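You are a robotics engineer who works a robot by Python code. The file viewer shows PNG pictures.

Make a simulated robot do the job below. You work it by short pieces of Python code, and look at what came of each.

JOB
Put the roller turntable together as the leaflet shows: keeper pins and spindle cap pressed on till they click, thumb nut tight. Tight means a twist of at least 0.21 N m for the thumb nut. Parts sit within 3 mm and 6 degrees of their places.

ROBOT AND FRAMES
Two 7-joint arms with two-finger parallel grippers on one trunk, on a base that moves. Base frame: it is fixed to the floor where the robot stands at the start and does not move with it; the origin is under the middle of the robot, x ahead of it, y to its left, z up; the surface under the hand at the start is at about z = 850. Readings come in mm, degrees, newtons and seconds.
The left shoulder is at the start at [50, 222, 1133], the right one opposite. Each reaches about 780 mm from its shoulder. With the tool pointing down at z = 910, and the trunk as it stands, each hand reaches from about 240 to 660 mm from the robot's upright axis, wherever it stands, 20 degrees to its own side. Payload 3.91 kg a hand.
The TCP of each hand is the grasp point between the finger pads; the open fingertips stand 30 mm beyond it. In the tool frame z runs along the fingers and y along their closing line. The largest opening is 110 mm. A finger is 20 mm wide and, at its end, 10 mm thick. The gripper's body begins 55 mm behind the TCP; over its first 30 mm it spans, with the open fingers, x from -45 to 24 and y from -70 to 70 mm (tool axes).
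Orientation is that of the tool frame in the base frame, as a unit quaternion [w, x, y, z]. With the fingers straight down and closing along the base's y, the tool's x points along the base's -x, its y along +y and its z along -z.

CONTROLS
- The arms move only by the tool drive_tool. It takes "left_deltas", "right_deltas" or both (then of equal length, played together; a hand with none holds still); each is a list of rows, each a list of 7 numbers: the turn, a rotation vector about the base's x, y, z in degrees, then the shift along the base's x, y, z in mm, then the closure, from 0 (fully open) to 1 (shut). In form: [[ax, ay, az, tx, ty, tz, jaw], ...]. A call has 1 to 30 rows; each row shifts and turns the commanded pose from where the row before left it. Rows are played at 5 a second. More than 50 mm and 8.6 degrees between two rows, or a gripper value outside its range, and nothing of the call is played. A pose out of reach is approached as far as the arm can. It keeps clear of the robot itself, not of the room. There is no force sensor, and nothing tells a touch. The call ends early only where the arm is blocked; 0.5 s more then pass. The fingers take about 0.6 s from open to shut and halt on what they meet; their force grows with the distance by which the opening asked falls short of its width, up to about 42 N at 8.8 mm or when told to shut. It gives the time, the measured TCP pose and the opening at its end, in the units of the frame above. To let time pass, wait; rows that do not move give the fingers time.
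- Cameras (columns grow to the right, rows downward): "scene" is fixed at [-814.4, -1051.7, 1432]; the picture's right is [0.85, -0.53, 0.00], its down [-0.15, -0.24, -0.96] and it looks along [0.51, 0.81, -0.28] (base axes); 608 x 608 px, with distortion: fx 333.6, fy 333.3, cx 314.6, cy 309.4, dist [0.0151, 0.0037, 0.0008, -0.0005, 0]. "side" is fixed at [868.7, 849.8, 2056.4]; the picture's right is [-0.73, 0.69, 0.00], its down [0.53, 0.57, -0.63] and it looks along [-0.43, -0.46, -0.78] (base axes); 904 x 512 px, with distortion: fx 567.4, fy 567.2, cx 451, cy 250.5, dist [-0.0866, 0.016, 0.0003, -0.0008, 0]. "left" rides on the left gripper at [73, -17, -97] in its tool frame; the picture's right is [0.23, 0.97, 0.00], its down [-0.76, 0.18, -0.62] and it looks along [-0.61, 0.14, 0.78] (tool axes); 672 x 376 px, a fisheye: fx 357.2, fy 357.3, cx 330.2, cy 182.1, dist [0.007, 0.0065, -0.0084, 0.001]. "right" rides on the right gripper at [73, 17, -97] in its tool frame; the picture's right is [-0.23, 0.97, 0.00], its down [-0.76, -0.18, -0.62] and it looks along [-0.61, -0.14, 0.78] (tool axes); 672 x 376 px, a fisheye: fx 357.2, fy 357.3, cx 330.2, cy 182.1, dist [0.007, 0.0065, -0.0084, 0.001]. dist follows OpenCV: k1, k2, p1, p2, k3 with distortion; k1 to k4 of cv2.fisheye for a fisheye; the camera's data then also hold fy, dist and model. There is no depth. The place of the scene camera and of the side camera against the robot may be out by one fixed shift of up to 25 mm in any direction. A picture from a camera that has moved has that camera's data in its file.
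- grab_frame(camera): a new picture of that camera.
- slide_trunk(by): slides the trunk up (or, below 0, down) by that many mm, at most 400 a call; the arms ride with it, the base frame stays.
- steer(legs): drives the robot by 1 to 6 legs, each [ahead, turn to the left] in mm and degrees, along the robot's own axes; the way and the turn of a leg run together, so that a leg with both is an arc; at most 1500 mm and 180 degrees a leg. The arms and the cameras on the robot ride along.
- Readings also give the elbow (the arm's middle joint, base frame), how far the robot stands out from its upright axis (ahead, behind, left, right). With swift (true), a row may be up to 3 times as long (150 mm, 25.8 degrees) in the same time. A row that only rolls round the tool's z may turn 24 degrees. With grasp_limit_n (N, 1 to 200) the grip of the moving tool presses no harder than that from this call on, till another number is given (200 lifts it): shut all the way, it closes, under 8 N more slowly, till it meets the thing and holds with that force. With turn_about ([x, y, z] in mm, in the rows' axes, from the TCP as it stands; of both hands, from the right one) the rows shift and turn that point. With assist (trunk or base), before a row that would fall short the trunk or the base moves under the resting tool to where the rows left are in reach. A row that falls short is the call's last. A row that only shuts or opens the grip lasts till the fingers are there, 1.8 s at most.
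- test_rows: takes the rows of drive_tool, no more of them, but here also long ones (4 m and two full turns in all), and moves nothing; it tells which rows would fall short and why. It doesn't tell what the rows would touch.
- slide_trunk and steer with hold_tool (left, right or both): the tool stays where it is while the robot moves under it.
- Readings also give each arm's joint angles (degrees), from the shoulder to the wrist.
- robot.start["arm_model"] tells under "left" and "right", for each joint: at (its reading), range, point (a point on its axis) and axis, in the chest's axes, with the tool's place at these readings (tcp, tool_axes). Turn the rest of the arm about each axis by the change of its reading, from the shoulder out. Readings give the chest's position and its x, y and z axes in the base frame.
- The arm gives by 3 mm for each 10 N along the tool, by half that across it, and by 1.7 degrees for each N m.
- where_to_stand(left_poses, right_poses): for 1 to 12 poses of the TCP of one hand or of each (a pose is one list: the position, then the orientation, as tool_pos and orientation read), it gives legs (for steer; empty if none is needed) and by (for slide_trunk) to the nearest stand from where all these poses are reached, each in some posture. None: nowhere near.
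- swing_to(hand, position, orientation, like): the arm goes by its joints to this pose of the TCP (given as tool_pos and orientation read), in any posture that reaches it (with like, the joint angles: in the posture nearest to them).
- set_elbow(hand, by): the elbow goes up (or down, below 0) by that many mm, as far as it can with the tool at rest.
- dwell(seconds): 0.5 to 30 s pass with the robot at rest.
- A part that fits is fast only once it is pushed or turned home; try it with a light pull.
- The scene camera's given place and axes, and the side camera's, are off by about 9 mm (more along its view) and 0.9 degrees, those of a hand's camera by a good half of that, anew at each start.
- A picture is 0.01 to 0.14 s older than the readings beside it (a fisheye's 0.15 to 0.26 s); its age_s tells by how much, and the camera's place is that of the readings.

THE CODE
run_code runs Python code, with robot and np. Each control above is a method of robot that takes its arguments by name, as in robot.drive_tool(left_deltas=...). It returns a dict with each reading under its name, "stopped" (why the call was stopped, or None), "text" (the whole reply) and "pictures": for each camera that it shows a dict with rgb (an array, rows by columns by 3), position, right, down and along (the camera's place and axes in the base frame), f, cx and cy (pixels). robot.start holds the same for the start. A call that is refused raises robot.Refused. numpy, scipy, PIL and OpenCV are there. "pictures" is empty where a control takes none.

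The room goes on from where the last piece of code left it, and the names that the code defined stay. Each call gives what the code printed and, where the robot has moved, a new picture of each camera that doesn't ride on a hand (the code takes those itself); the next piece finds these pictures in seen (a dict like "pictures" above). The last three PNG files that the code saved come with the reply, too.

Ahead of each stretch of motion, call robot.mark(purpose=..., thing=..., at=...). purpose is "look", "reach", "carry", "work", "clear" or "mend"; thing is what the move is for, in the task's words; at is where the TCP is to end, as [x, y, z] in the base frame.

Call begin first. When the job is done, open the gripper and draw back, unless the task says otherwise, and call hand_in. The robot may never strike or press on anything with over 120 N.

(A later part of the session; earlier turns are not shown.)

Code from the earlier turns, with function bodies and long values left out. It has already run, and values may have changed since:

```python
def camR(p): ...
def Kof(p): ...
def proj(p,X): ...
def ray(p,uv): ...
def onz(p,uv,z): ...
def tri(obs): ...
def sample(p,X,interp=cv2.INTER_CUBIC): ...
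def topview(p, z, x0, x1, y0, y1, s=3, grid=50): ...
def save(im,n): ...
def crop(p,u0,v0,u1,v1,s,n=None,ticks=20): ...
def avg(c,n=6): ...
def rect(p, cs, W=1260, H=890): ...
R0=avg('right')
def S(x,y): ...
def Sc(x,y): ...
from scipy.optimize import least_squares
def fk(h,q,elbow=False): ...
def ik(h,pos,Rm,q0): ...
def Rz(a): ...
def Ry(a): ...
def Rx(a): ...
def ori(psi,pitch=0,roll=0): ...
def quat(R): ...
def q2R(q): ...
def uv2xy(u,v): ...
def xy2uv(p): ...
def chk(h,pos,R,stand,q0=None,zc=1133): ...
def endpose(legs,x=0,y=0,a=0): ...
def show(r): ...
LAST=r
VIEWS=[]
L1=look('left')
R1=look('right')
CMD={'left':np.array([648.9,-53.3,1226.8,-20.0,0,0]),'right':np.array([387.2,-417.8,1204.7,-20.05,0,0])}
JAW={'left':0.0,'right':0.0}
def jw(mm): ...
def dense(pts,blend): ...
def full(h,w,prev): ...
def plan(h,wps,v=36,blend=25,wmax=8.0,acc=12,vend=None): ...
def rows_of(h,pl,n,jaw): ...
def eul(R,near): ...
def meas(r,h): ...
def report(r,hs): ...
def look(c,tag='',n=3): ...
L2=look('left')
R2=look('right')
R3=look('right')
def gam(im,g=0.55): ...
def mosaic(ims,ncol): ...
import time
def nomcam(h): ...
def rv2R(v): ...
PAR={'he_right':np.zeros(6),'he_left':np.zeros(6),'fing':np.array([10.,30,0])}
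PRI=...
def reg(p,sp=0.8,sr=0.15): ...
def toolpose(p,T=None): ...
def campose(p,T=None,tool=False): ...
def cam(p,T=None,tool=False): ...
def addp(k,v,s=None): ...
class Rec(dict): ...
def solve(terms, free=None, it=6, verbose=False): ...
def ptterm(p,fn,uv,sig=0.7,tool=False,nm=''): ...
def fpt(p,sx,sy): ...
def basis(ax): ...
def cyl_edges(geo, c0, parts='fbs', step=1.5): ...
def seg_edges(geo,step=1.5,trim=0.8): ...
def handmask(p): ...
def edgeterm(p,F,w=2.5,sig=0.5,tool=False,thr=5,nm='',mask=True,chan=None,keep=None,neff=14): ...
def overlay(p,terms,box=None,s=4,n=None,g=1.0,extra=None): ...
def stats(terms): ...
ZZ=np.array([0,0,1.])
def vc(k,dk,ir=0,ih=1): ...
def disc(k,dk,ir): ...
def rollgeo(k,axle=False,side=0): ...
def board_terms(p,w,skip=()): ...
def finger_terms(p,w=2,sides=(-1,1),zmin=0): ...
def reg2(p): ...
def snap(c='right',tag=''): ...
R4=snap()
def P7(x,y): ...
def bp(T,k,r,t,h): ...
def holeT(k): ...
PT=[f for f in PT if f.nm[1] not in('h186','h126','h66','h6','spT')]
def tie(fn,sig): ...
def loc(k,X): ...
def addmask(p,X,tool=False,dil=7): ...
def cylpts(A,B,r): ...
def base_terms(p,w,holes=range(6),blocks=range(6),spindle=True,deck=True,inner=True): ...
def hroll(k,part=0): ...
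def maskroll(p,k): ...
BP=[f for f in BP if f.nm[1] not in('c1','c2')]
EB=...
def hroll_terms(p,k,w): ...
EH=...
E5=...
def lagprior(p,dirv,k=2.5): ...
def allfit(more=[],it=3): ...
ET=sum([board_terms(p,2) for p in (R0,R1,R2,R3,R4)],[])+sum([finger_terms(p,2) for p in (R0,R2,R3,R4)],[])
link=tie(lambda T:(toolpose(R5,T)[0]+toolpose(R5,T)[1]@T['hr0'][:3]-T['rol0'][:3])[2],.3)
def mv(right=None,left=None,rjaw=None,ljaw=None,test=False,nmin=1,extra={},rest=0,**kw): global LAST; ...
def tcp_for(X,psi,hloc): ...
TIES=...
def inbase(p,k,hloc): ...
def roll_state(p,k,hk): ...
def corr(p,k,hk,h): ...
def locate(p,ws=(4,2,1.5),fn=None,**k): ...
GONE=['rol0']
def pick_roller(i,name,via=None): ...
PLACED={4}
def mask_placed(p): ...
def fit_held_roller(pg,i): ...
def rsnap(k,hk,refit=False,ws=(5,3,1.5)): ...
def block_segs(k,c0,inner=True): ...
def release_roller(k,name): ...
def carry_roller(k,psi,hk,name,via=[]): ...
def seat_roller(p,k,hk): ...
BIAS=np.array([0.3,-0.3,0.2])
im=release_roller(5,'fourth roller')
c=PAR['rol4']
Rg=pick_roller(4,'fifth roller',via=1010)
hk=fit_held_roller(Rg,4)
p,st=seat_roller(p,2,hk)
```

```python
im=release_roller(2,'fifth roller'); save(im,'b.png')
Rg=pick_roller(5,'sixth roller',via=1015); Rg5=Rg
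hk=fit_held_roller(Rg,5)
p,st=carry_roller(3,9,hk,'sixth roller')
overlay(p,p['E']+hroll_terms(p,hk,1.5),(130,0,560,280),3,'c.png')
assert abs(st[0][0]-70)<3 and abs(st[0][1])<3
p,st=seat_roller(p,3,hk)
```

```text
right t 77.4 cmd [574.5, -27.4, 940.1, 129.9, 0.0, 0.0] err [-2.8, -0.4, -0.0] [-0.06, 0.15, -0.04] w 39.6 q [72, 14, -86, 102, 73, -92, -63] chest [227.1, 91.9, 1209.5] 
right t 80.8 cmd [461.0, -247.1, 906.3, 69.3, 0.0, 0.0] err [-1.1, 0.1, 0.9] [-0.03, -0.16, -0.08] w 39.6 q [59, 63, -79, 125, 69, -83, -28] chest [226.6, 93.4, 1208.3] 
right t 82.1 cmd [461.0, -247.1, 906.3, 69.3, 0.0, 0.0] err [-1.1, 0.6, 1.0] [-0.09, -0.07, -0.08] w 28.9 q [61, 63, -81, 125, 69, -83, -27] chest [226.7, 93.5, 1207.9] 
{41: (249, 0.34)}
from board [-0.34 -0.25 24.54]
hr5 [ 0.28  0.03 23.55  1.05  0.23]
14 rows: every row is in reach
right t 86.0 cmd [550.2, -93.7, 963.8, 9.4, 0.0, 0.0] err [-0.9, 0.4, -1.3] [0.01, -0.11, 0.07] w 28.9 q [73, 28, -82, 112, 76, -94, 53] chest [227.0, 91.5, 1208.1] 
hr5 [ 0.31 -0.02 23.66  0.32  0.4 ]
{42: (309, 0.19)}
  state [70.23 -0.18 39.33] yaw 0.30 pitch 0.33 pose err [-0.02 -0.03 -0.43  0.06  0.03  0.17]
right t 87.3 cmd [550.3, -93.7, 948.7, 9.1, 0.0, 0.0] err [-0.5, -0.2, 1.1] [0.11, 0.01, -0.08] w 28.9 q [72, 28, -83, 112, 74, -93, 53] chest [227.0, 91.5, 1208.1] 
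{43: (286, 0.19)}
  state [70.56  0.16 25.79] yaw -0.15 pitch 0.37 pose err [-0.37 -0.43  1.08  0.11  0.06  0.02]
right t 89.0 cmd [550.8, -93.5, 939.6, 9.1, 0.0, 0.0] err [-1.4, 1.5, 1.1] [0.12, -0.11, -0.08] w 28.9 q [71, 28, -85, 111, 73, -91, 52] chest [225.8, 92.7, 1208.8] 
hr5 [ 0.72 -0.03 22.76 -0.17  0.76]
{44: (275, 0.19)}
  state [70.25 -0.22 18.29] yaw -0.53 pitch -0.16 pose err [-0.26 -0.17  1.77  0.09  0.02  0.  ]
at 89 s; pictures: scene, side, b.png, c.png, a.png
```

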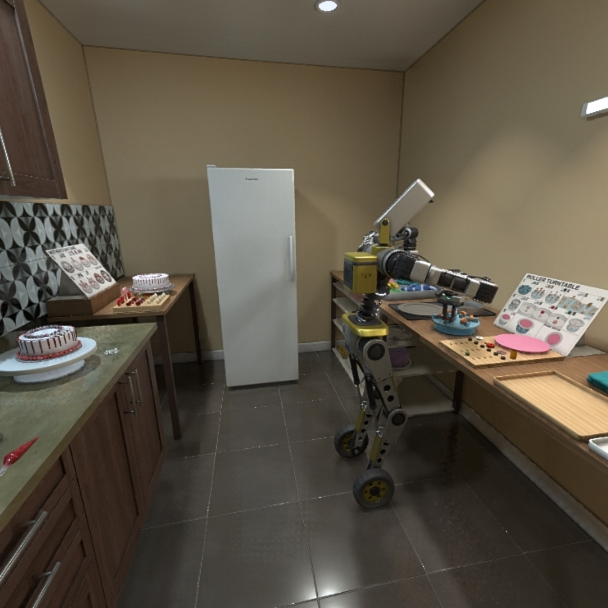

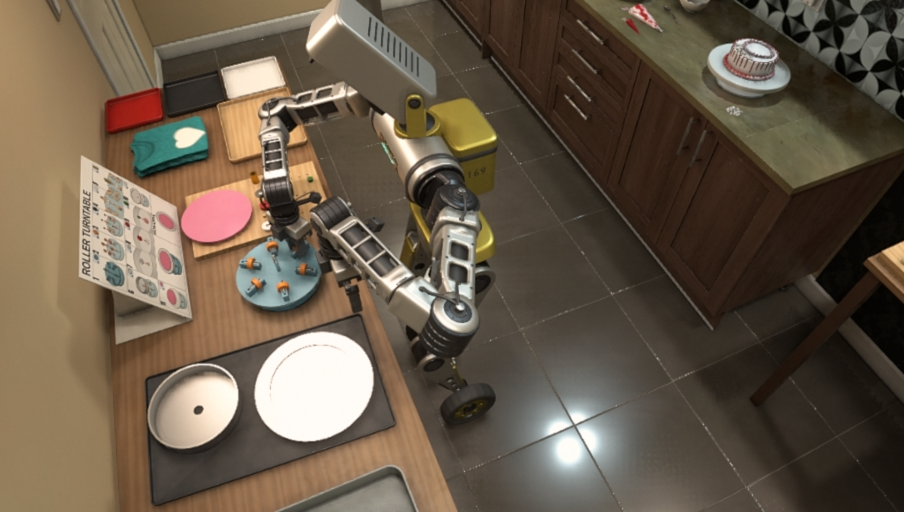

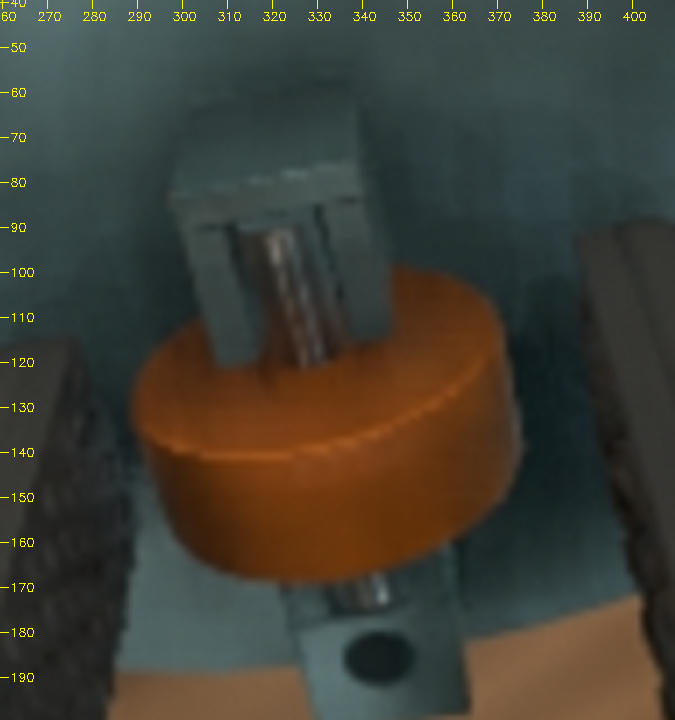

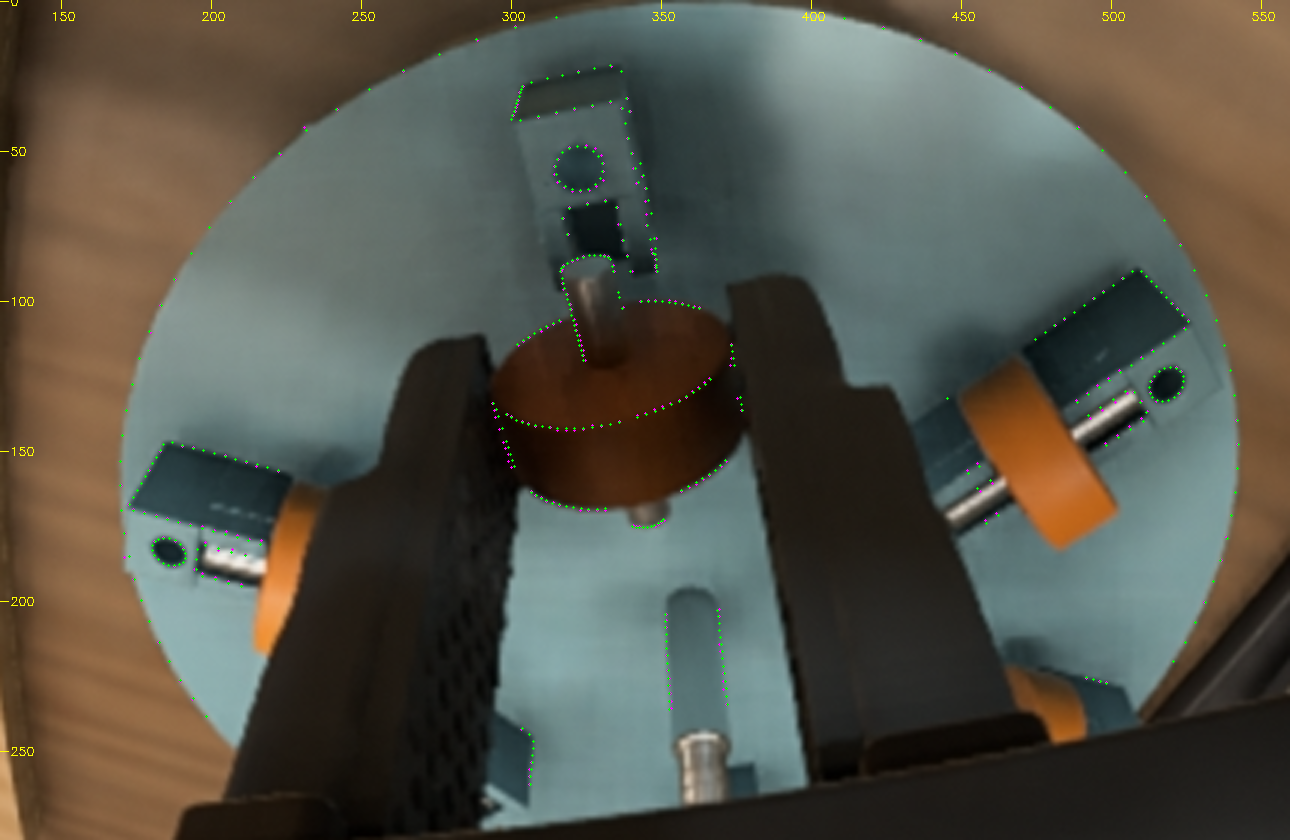

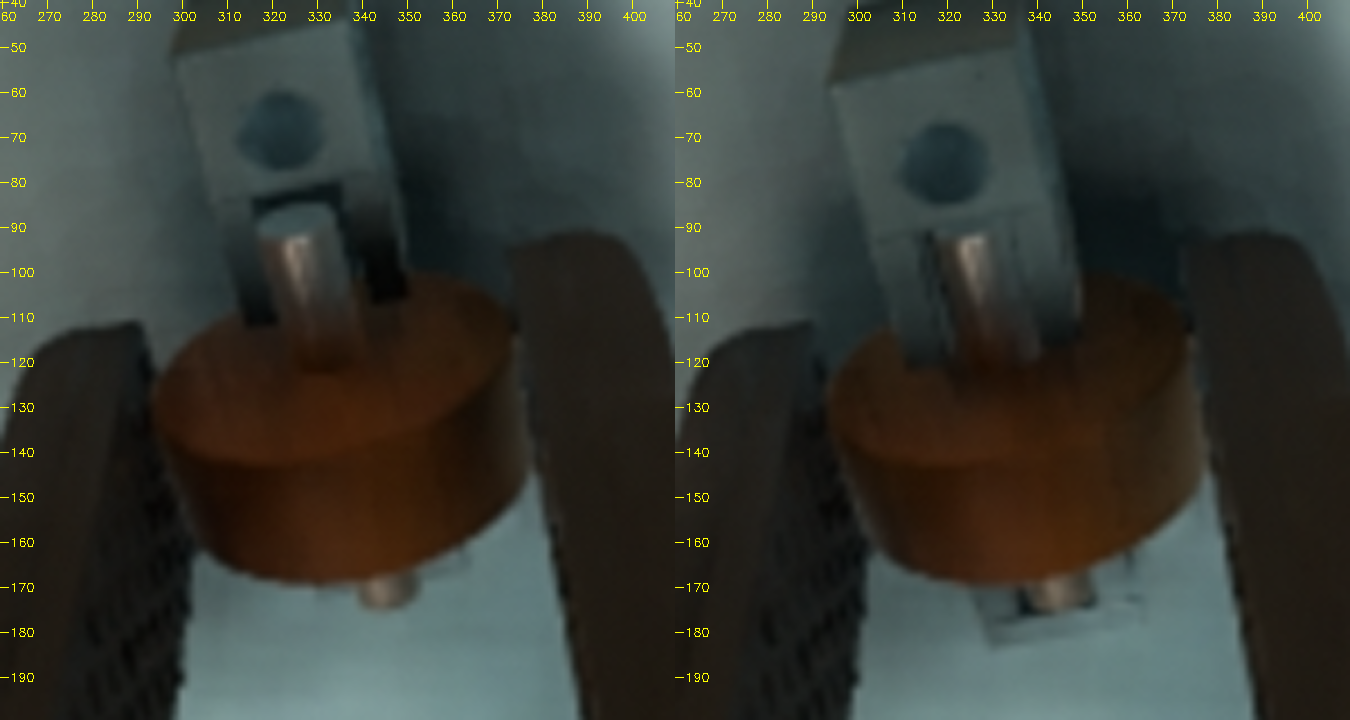

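```python
im=release_roller(3,'sixth roller'); save(im,'b.png')
GV={18:['rol0','rol1'],24:['rol0','rol1','rol2'],31:['rol0','rol1','rol2','rol3'],36:['rol%d'%i for i in range(5)],41:['rol%d'%i for i in range(6)]}
EG=[]
for i,sk in GV.items(): EG+=board_terms(VIEWS[i],2,skip=sk)
HV=[13,15,19,21,25,28,32,33,37,38,42,43]
EV=[]
for i in HV:
    q=VIEWS[i]; PRI['v%d'%i][1][:3]=.7; EV+=base_terms(q,1.5)
t0=time.time(); sd=solve(PT+BP+ET+E5+TIES+EB+EH+EG+EV+[link],it=2); print(time.time()-t0)
for k in ['he_right','fing','base','bD','blk','spD','rol0','rolD','pinD','slvT','slvD','nutT','nutD','swT','swD','wwT','wwD','capT','capD']+['pin%d'%i for i in range(6)]: print(k,PAR[k],sd[k])
addp('foot',[100,858],[20,10])
ims=[]
for q in (R2,R1,L2,R0):
    a=np.linspace(0,6.28,150); ex=[proj(cam(q),np.c_[PAR['base'][0]+r*np.cos(a),PAR['base'][1]+r*np.sin(a),a*0+z]) for r,z in ((100,851),(110,PAR['base'][2]))]
    u=np.vstack(ex); u=u[(u[:,0]>0)&(u[:,0]<672)&(u[:,1]>0)&(u[:,1]<376)]; c=u.mean(0).astype(int)
    ims.append(overlay(q,[],(c[0]-110,c[1]-90,c[0]+110,c[1]+90),3,extra=np.vstack(ex),g=.7))
save(mosaic(ims,2),'a.png')
overlay(Rg5,EG,None,2.2,'c.png');
```

```text
right t 89.6 cmd [550.8, -93.5, 939.6, 9.1, 0.0, 0.0] err [-0.6, 0.8, 0.9] [0.12, -0.11, -0.08] w 39.7 q [71, 28, -85, 111, 73, -91, 52] chest [226.0, 92.7, 1208.8] 
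6.573815584182739
he_right [-7.6  -3.32  8.53  0.52  0.07 -0.28] [0.13 0.1  0.35 0.03 0.04 0.04]
fing [ 9.63 29.99  0.84] [0.07 0.3  0.06]
base [619.33 -82.86 899.99   8.92] [0.19 0.21 0.42 0.05]
bD [ 93.68   3.06  20.31 110.17] [0.11 0.01 0.05 0.13]
blk [ 76.93 101.63  48.64  63.11   6.93   3.52  88.74  51.3 ] [0.13 0.12 0.08 0.14 0.02 0.04 0.12 0.12]
spD [ 4.95 60.94 30.  ] [0.03 0.53 8.  ]
rol0 [ 361.33 -370.29  882.91   69.3 ] [0.21 0.22 0.45 0.49]
rolD [14.51  5.58  2.91 17.94] [0.03 0.03 0.04 0.05]
pinD [8.34 8.18] [0.02 0.09]
slvT [ 483.13 -444.6   902.23] [0.31 0.22 0.46]
slvD [10.9  34.56  5.16] [0.04 0.15 0.04]
nutT [ 516.71 -332.89  879.65] [0.26 0.2  0.45]
nutD [15.59 11.72  4.16] [0.05 0.13 0.04]
swT [ 497.97 -390.79  870.09] [0.29 0.2  0.47]
swD [17.95  1.5   4.3 ] [0.05 3.   3.  ]
wwT [ 553.66 -257.22  878.82] [0.39 0.26 0.54]
wwD [16.12  3.    4.3 ] [0.07 3.   3.  ]
capT [ 359.71 -332.65  879.07] [0.19 0.23 0.47]
capD [ 7.92 10.75] [0.04 0.23]
pin0 [ 443.7  -428.11  876.16] [0.25 0.21 0.44]
pin1 [ 457.82 -390.66  876.13] [0.24 0.19 0.45]
pin2 [ 471.85 -353.2   876.17] [0.24 0.19 0.45]
pin3 [ 485.89 -315.68  876.14] [0.23 0.2  0.45]
pin4 [ 499.86 -278.22  876.19] [0.24 0.21 0.45]
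pin5 [ 513.98 -240.77  876.15] [0.27 0.24 0.45]
at 90 s; pictures: scene, side, b.png, a.png, c.png
```

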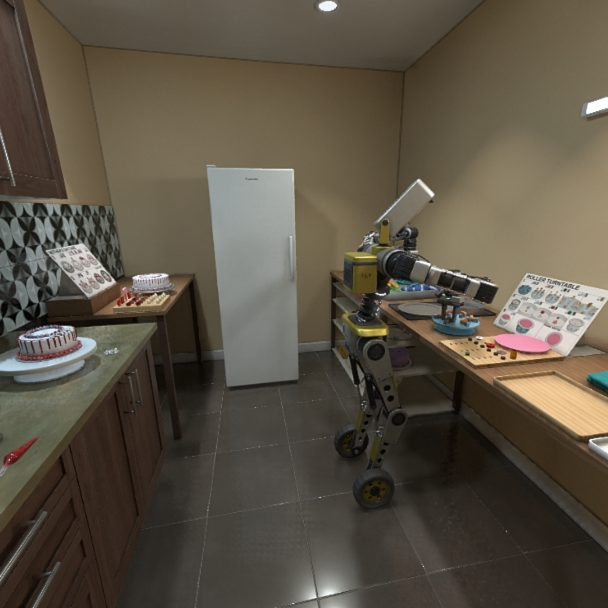

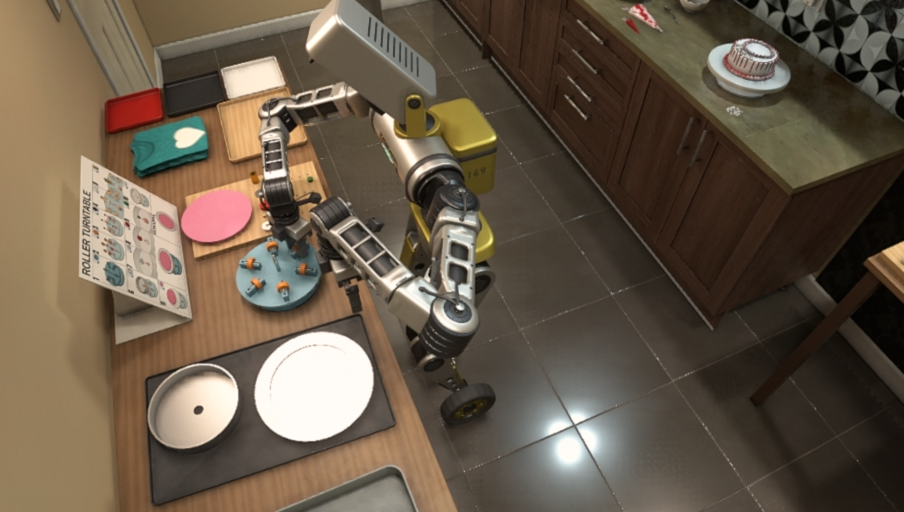

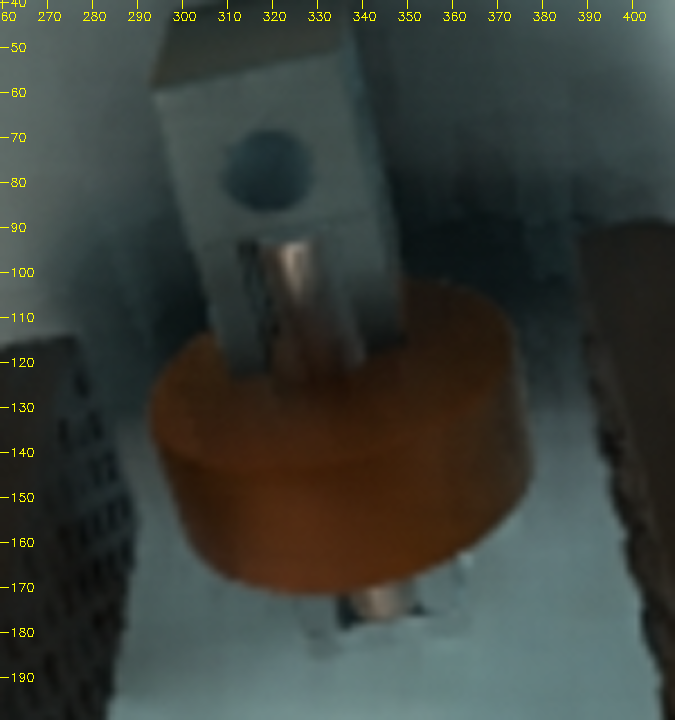

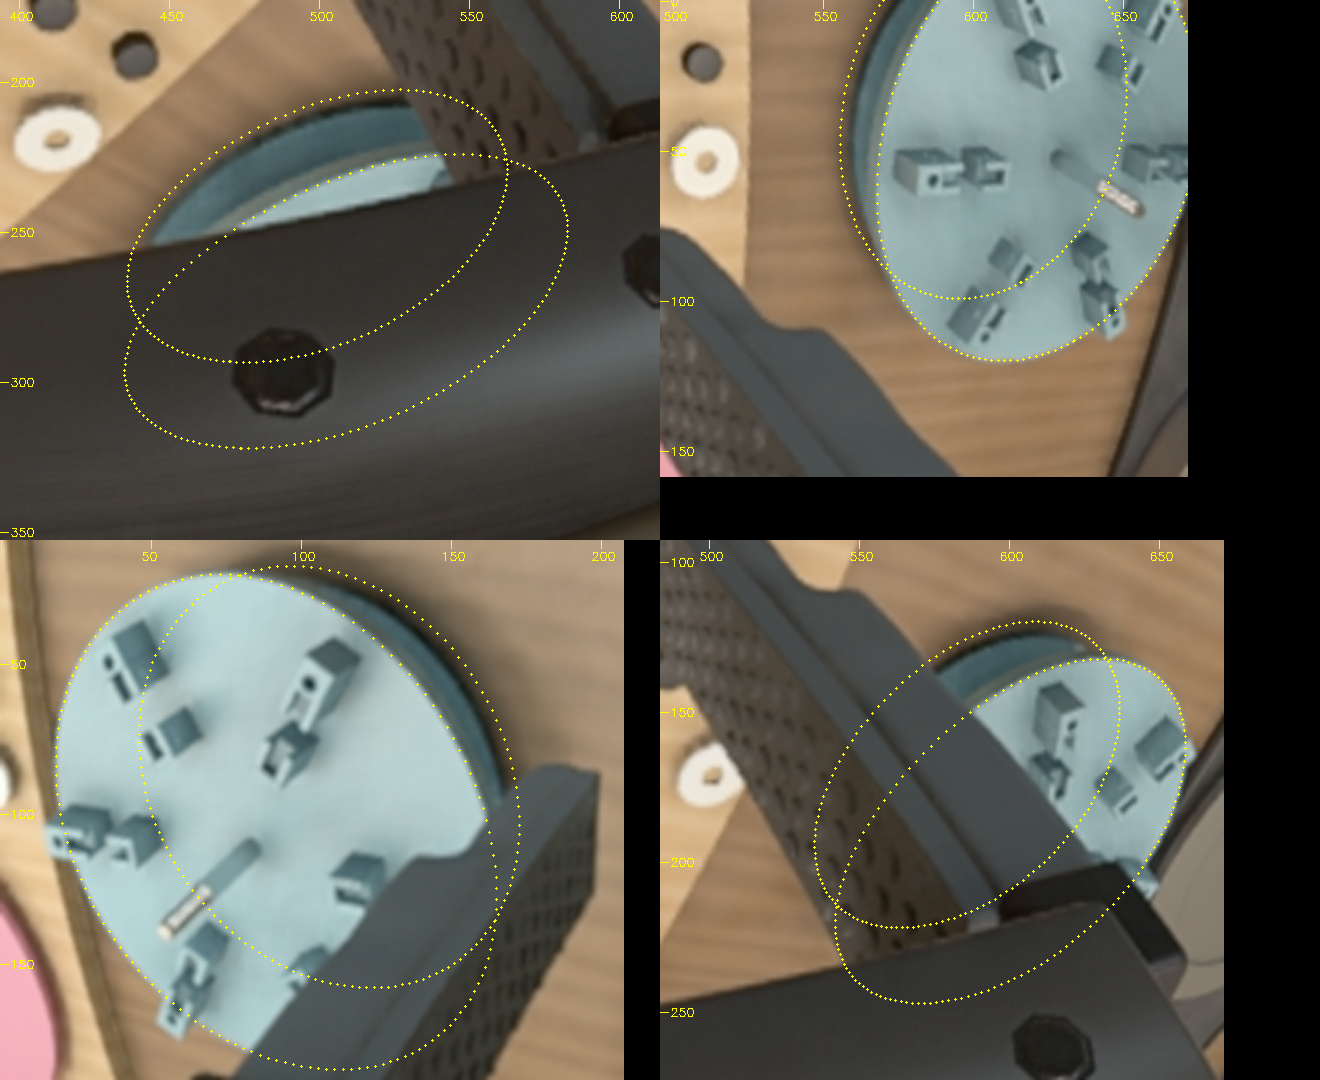

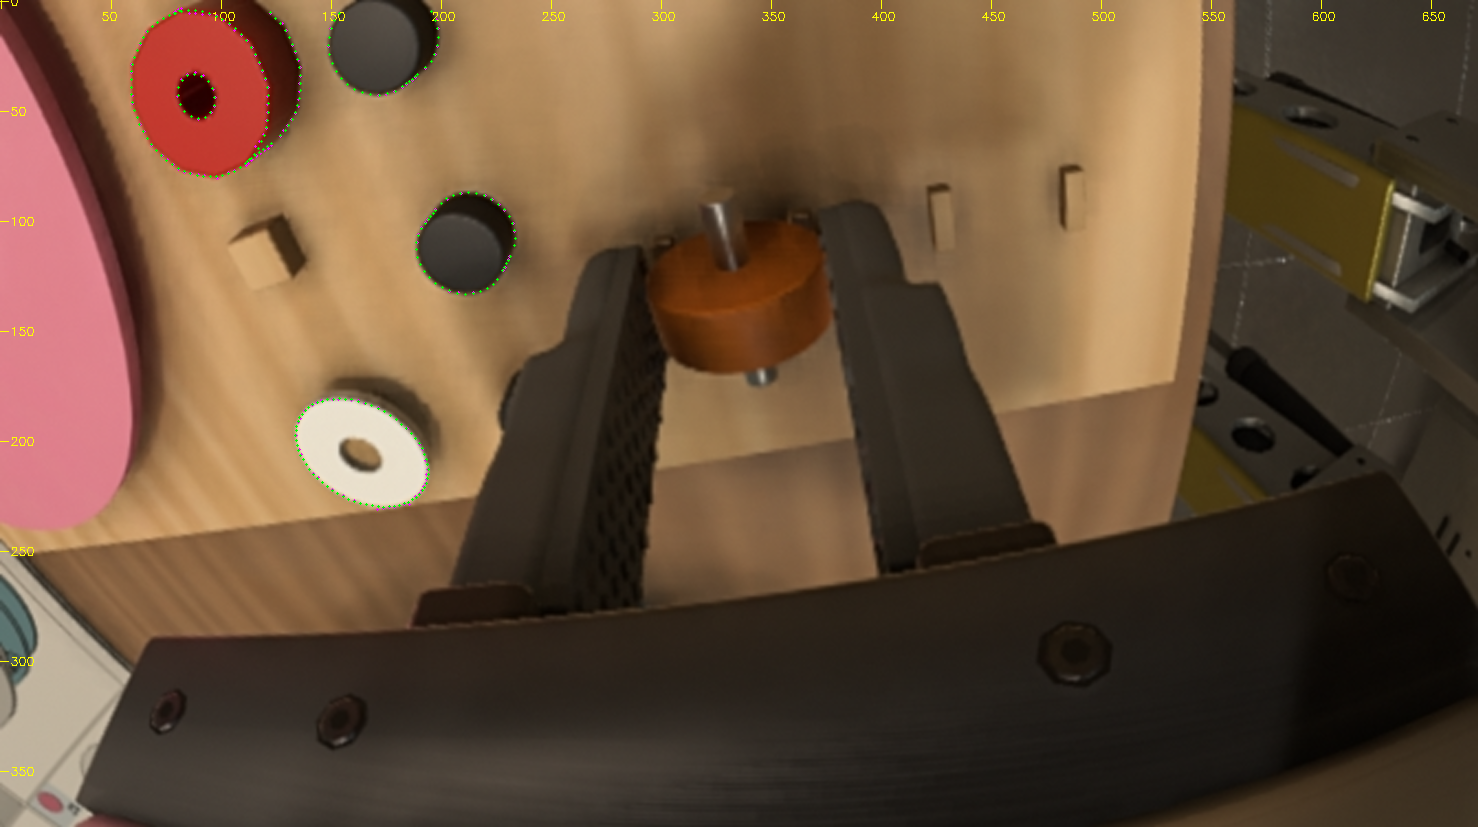

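```python
def board_terms(p,w,skip=()):
    c0=campose(p)[0]; out=[]; skip=list(skip)+GONE
    def add(nm,geo,parts,**k):
        if nm not in skip: out.append(edgeterm(p,cyl_edges(geo,c0,parts),w,nm=nm,**k))
    for i in range(6): add('pin%d'%i,vc('pin%d'%i,'pinD'),'obs')
    add('slvT',vc('slvT','slvD'),'fbs'); add('slvT',disc('slvT','slvD',2),'f')
    add('nutT',vc('nutT','nutD'),'fbs'); add('nutT',disc('nutT','nutD',2),'f')
    add('swT',disc('swT','swD',0),'f'); add('wwT',disc('wwT','wwD',0),'f'); add('capT',vc('capT','capD'),'obs')
    if 'mat' in PAR: add('mat',lambda T:(T['mat'][:3]-ZZ*.01,T['mat'][:3],T['mat'][3]),'f',neff=25)
    return [f for f in out if f]
# pink mat
addp('mat',[640,-385,880,100])
mp=[ptterm(R2,lambda T,a=a:T['mat'][:3]+T['mat'][3]*np.array([np.cos(a),np.sin(a),0]),(0,0)) for a in []]
for q,uvs in ((R1,[(377,148),(455,83),(430,201),(395,108)]),(R2,[(201,232),(272,190),(366,250),(320,199)]),(R0,[(336,232),(412,181),(475,228)])):
    X=onz(cam(q),np.array(uvs,float),880)
    print(X[:,:2].tolist())
    mp+=[(q,u) for u in uvs]
f=lambda v:[np.linalg.norm(onz(cam(q),np.array(u,float),v[2])[:2]-v[:2])-v[3] for q,u in mp]
s=least_squares(f,[640,-385,880,100]); print(s.x,s.fun); addp('mat',s.x,10)
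MV=[R0,R1,R2,R3,R4,L1,Rg5]
for w in (4,2):
    EM=[edgeterm(q,cyl_edges(lambda T:(T['mat'][:3]-ZZ*.01,T['mat'][:3],T['mat'][3]),campose(q)[0],'f',3),w,nm='mat') for q in MV]; EM=[e for e in EM if e]
    print(solve(EM,free=['mat']),PAR['mat']); stats(EM)
def reach_pin(i,name,via=1015):
    c=PAR['pin%d'%i]; cur=CMD['right']
    robot.mark(purpose='reach',thing=name,at=[c[0],c[1],899.5])
    w=[[cur[0],cur[1],via],[c[0],c[1],970,-20.5],[c[0],c[1],900.6]]
    assert 'every row' in mv(right=w,test=True)
    mv(right=w,rjaw=[(0,JAW['right']),(0.3,jw(27))],blend=35,vend=5,rest=2)
    p=snap(); PRI['v%d'%p['id']][1][:3]=1.5; p['E']=locate(p,(5,3,1.5),board_terms); t,R=toolpose(p); print('pin in tool',R.T@(c-t),PAR['v%d'%p['id']])
    return p
p=reach_pin(5,'first keeper pin',995)
overlay(p,p['E'],None,2.2,'a.png');
```

```text
[[588.9827824332697, -476.7075659911427], [554.6004747140455, -342.3350711707717], [721.5265790220744, -451.5214224021039], [546.9678905600346, -426.86988307051433]]
[[629.6236680913348, -492.40386542402575], [544.4824189794704, -413.97764885354667], [612.9338401258096, -294.5562530166096], [545.425711952093, -363.55340446708453]]
[[611.1198083148437, -485.8765023567678], [543.3662160307656, -375.58338608686176], [650.702581443343, -289.0390412789979]]
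[ 638.32 -390.97  884.27   99.79] [-0.34 -1.16 -0.56  0.29  1.17  0.38 -0.34  0.47 -0.65 -0.14  0.88]
{'mat': array([0.24, 0.1 , 0.16, 0.1 ])} [ 640.36 -391.41  882.51   99.89]
{1: (70, 0.16), 3: (87, 0.17), 5: (67, 0.14), 6: (55, 0.08), 9: (23, 0.07), 2: (87, 0.17), 41: (39, 0.13)}
{'mat': array([0.24, 0.1 , 0.16, 0.09])} [ 640.36 -391.41  882.51   99.89]
{1: (70, 0.17), 3: (87, 0.17), 5: (66, 0.15), 6: (55, 0.08), 9: (23, 0.06), 2: (86, 0.18), 41: (39, 0.16)}
11 rows: every row is in reach
right t 92.6 cmd [514.0, -240.8, 900.6, -20.5, 0.0, 0.0] err [0.3, 1.7, 0.3] [0.21, -0.15, 0.33] w 27.5 q [63, 53, -82, 113, 70, -83, 59] chest [227.3, 93.1, 1210.0] 
{46: (572, 0.15)}
pin in tool [-0.03 -0.59 24.39] [ 0.17  0.5  -0.06  0.16 -0.    0.24]
at 93 s; pictures: scene, side, a.png
```

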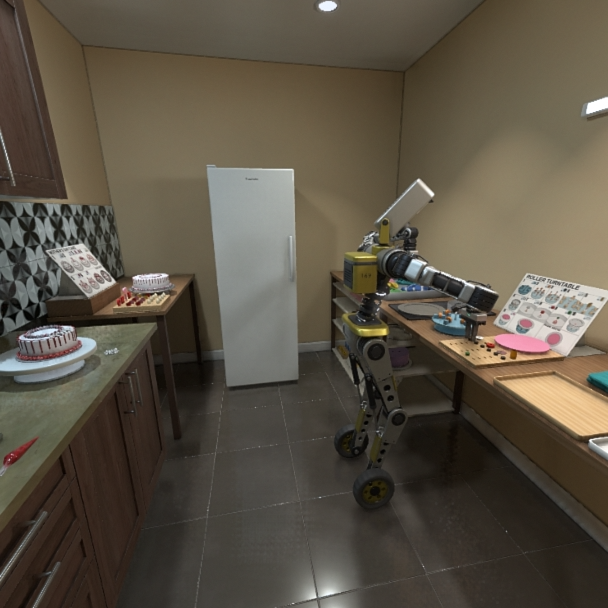

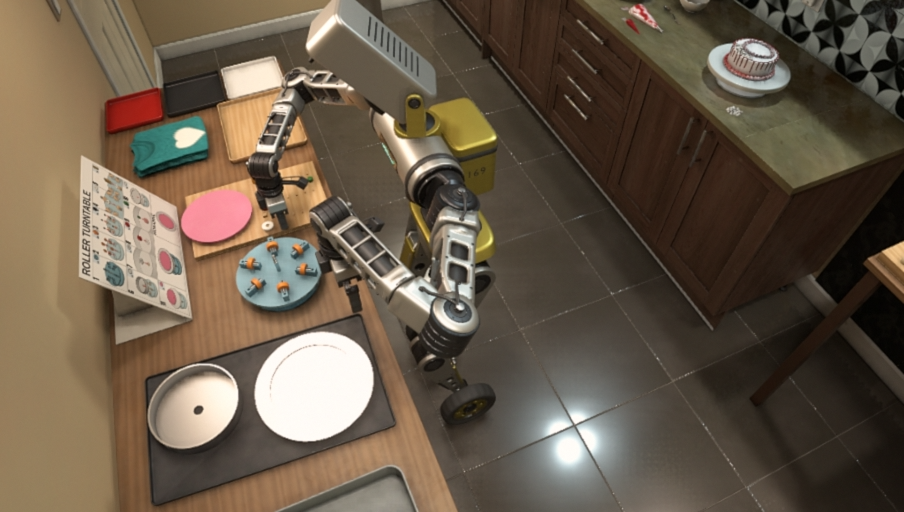

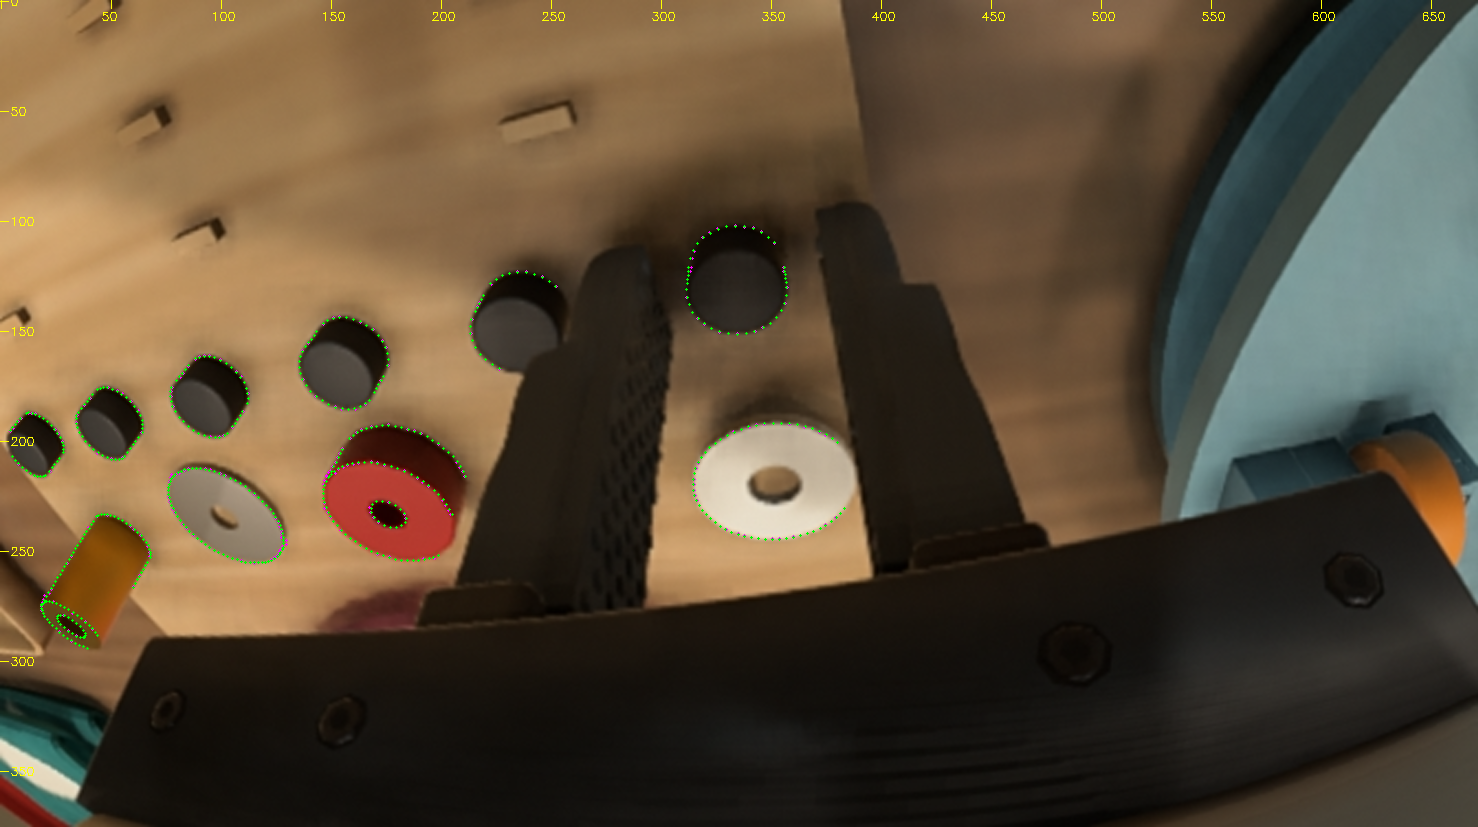

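```python
def hcyl(k,dk,ir=0,ih=1):
    def g(T):
        h=T[k]; ax=rv2R([h[3],h[4],0])@ZZ; return h[:3]+ax*T[dk][ih],h[:3],T[dk][ir]
    return g
def hpin_terms(p,k,w,dk='pinD'):
    c0=campose(p,tool=True)[0]
    f=edgeterm(p,cyl_edges(hcyl(k,dk),c0,'fb',.6),w,tool=True,mask=False,nm='hp',neff=25,thr=1.5,keep=lambda X,uv:np.abs(X[:,1])<6.6)
    return [f] if f else []
def maskheld(p,k,dk='pinD'): addmask(p,cylpts(*hcyl(k,dk)(PAR)),True)
def grip_pin(p,i):
    c=PAR['pin%d'%i]; t,R=toolpose(p); h=R.T@(c-t); d=R@(h-[0,0,23.3])
    mv(right=[list(CMD['right'][:3]+d)],rjaw=[(0,JAW['right']),(.9,1.0)],nmin=2,rest=1,extra=dict(grasp_limit_n=200))
    assert 12<LAST['right_grip_width']<17.5
    GONE.append('pin%d'%i); p=snap(); hk='hp%d'%i; PRI['v%d'%p['id']][1][:3]=1.5
    locate(p,(4,2,1.5),board_terms); t,R=toolpose(p); h=R.T@(c-t); print('from board',h)
    addp(hk,[h[0],0,h[2],0,0],[.7,.25,.3,.5,.7])
    for w in (2.5,1.5): solve(hpin_terms(p,hk,w),free=[hk],it=3)
    print(hk,PAR[hk]); return p,hk
PINS=set()
def mask_placed(p):
    for k in PLACED:
        a,b_=bp(PAR,k,64,0,17),bp(PAR,k,76,0,17); addmask(p,cylpts(a,b_,15),dil=5)
    for k in PINS: addmask(p,cylpts(bp(PAR,k,93.7,0,20),bp(PAR,k,93.7,0,29),8.3),dil=5)
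    addmask(p,cylpts(bp(PAR,0,0,0,32),bp(PAR,0,0,0,62),5),dil=3)
def pin_state(p,k,hk):
    A,B,r=hcyl(hk,'pinD')(PAR); ax=(A-B)/np.linalg.norm(A-B); o=np.array([PAR['bD'][0],0,PAR['bD'][2]])
    return inbase(p,k,B+ax*8)-o, inbase(p,k,B+ax*20)-o
def psnap(k,hk,refit=True,ws=(5,3,1.5),base_free=False):
    p=snap(); PRI['v%d'%p['id']][1][:3]=1.5
    if refit:
        for w in (2.5,1.5): solve(hpin_terms(p,hk,w),free=[hk],it=3)
    maskheld(p,hk); mask_placed(p); p['E']=locate(p,ws); st=pin_state(p,k,hk)
    print('  held',PAR[hk],'head underside',st[0],'tip',st[1],'pose err',PAR['v%d'%p['id']]); return p,st
def carry_pin(k,psi,hk,name,h=22):
    t=tcp_for(holeT(k)(PAR)+ZZ*(h+8),psi,PAR[hk][:3])-BIAS; cur=CMD['right']
    robot.mark(purpose='carry',thing=name,at=[t[0],t[1],t[2]-h])
    mv(right=[[cur[0],cur[1],cur[2]+22]],v=8,acc=4,vend=50) if False else None
    zc=1022 if k in(0,1,2) else 1005
    w=[[cur[0],cur[1],995],[t[0],t[1],zc,psi],list(t)]
    assert 'every row' in mv(right=w,test=True,blend=35)
    mv(right=w,blend=35,acc=7,vend=6,rest=3)
    return psnap(k,hk)
pg,hk=grip_pin(p,5)
p,st=carry_pin(3,9,hk,'first keeper pin')
save(mosaic([overlay(pg,hpin_terms(pg,hk,1.5),(280,50,390,190),6,g=.6),overlay(p,p['E']+hpin_terms(p,hk,1.5),(280,50,390,190),6,g=.6)],2),'a.png'); overlay(p,p['E'],None,2.2,'b.png');
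```

```text
right t 93.5 cmd [513.8, -241.3, 899.5, -20.5, 0.0, 0.0] err [-0.9, 1.6, 0.8] [0.13, 0.09, -0.23] w 15.6 q [63, 54, -82, 113, 70, -83, 60] chest [227.2, 93.3, 1210.0] 
{47: (524, 0.16)}
from board [-0.1  -0.33 23.94]
hp5 [-0.13  0.02 23.97 -0.12  0.83]
10 rows: every row is in reach
right t 96.8 cmd [526.4, -97.1, 974.1, 9.0, 0.0, 0.0] err [-0.5, 0.8, 0.3] [-0.11, -0.12, -0.17] w 15.6 q [74, 31, -82, 118, 78, -96, 57] chest [227.5, 93.6, 1206.4] 
{48: (253, 0.17)}
  held [-0.03  0.1  24.05 -0.06  0.25] head underside [ 0.27 -1.22 21.98] tip [ 0.32 -1.2   9.98] pose err [-0.02  0.85  0.26 -0.11 -0.01 -0.2 ]
at 97 s; pictures: scene, side, a.png, b.png
```

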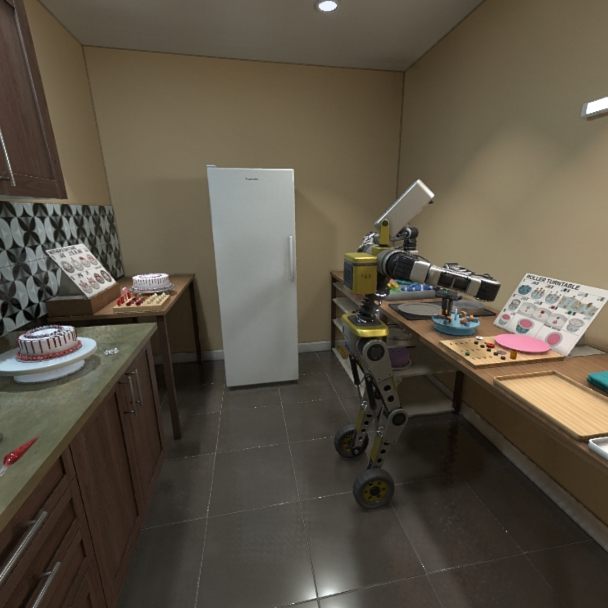

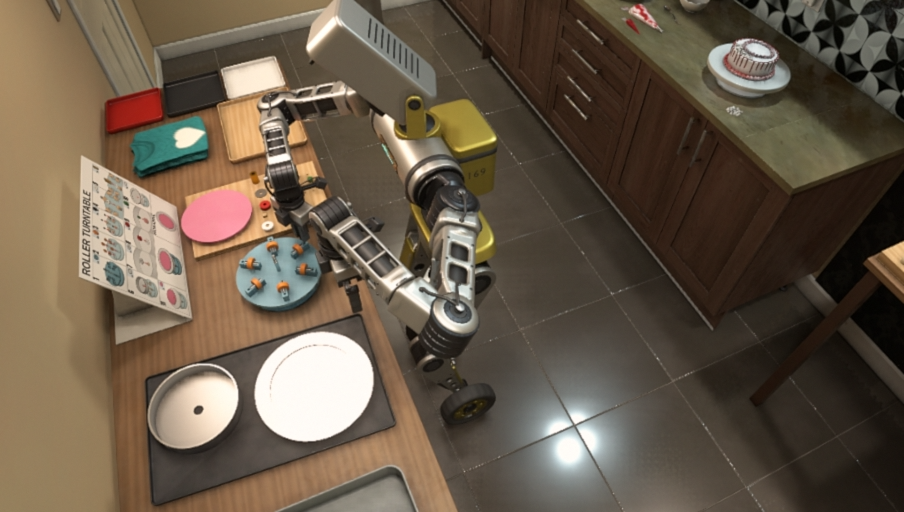

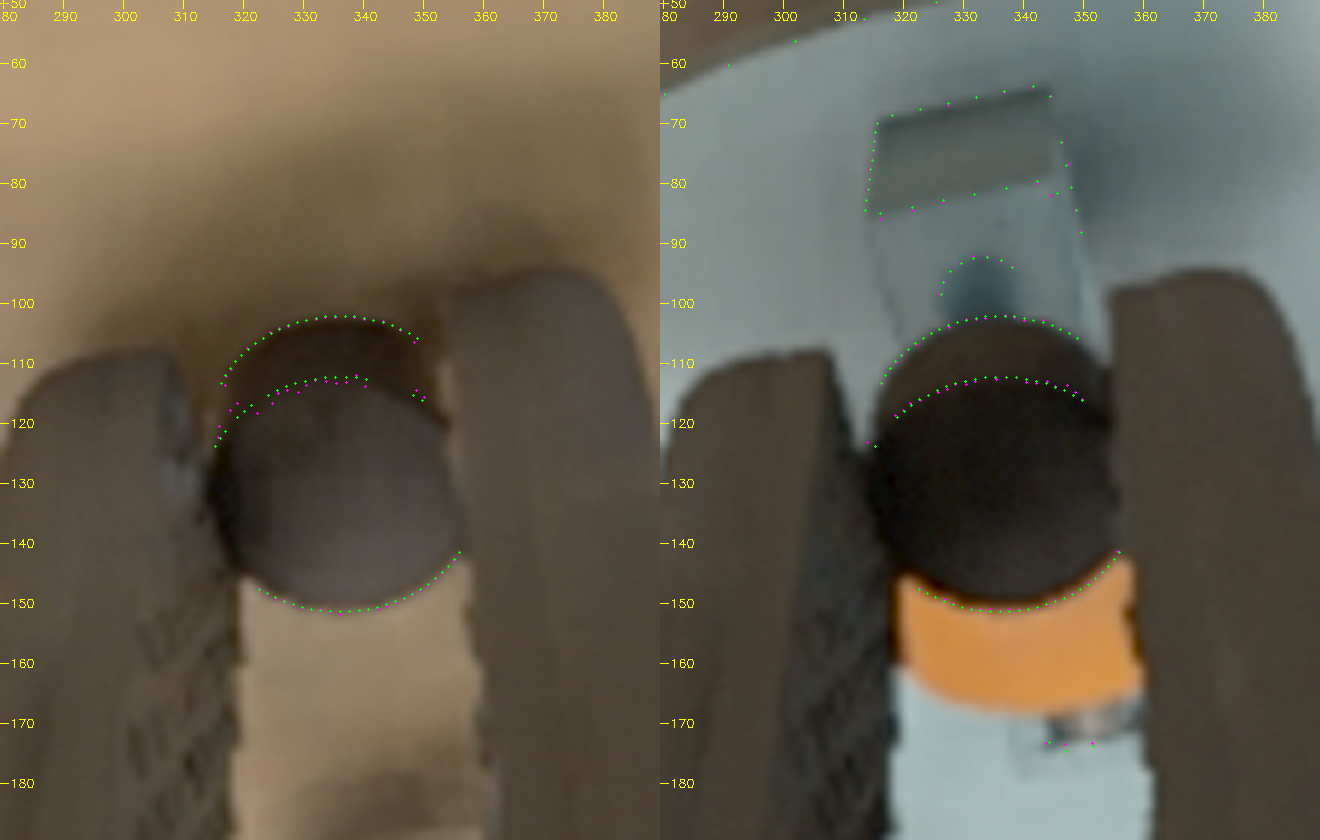

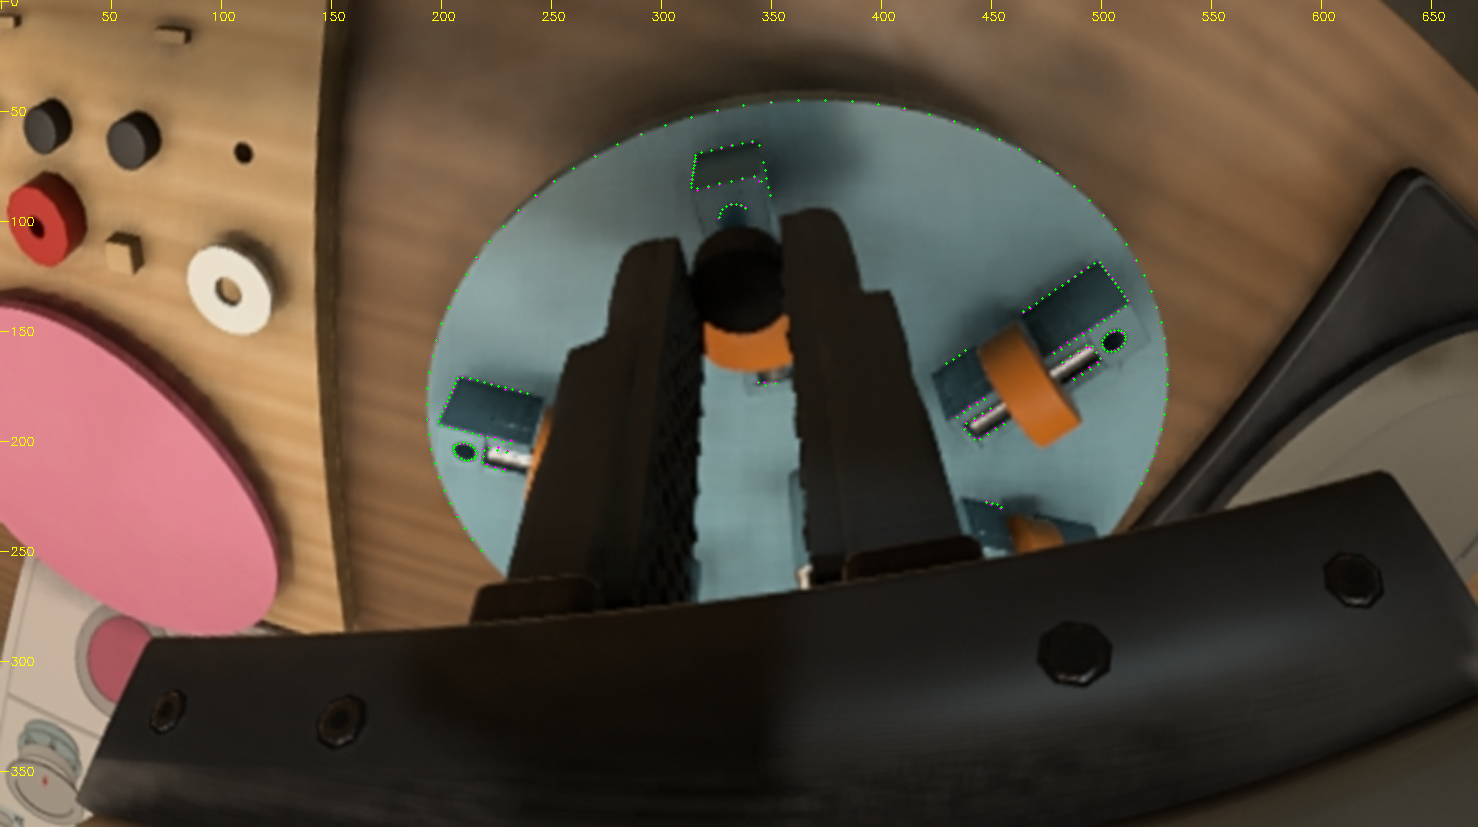

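```python
def pcorr(k,st,h,use=1):
    u,tip=st; e=np.array([tip[0],tip[1],u[2]]) if use else u
    return CMD['right'][:3]+Rz(PAR['base'][3]+60*k)@(np.array([0,0,h])-e)
g=pcorr(3,st,12.5); g[:2]+=.4*(PAR['v%d'%p['id']][:2]-BIAS[:2])
mv(right=[list(g)],v=5,acc=4,rest=2)
p,st=psnap(3,hk)
l=look('left'); 
save(mosaic([overlay(p,p['E']+hpin_terms(p,hk,1.5),(280,50,390,190),6,g=.6),crop(l,0,0,110,140,6,None,10)],2),'a.png')
```

```text
right t 98.1 cmd [526.7, -97.8, 964.6, 9.0, 0.0, 0.0] err [-0.6, 2.1, 0.2] [-0.11, -0.01, -0.17] w 15.6 q [73, 31, -82, 118, 76, -95, 56] chest [227.5, 93.6, 1206.4] 
{49: (234, 0.19)}
  held [-0.01  0.11 24.04  0.08  0.06] head underside [ 0.47 -0.71 12.54] tip [ 0.49 -0.68  0.54] pose err [-0.52  1.    0.3  -0.09 -0.   -0.21]
at 98 s; pictures: scene, side, a.png
```

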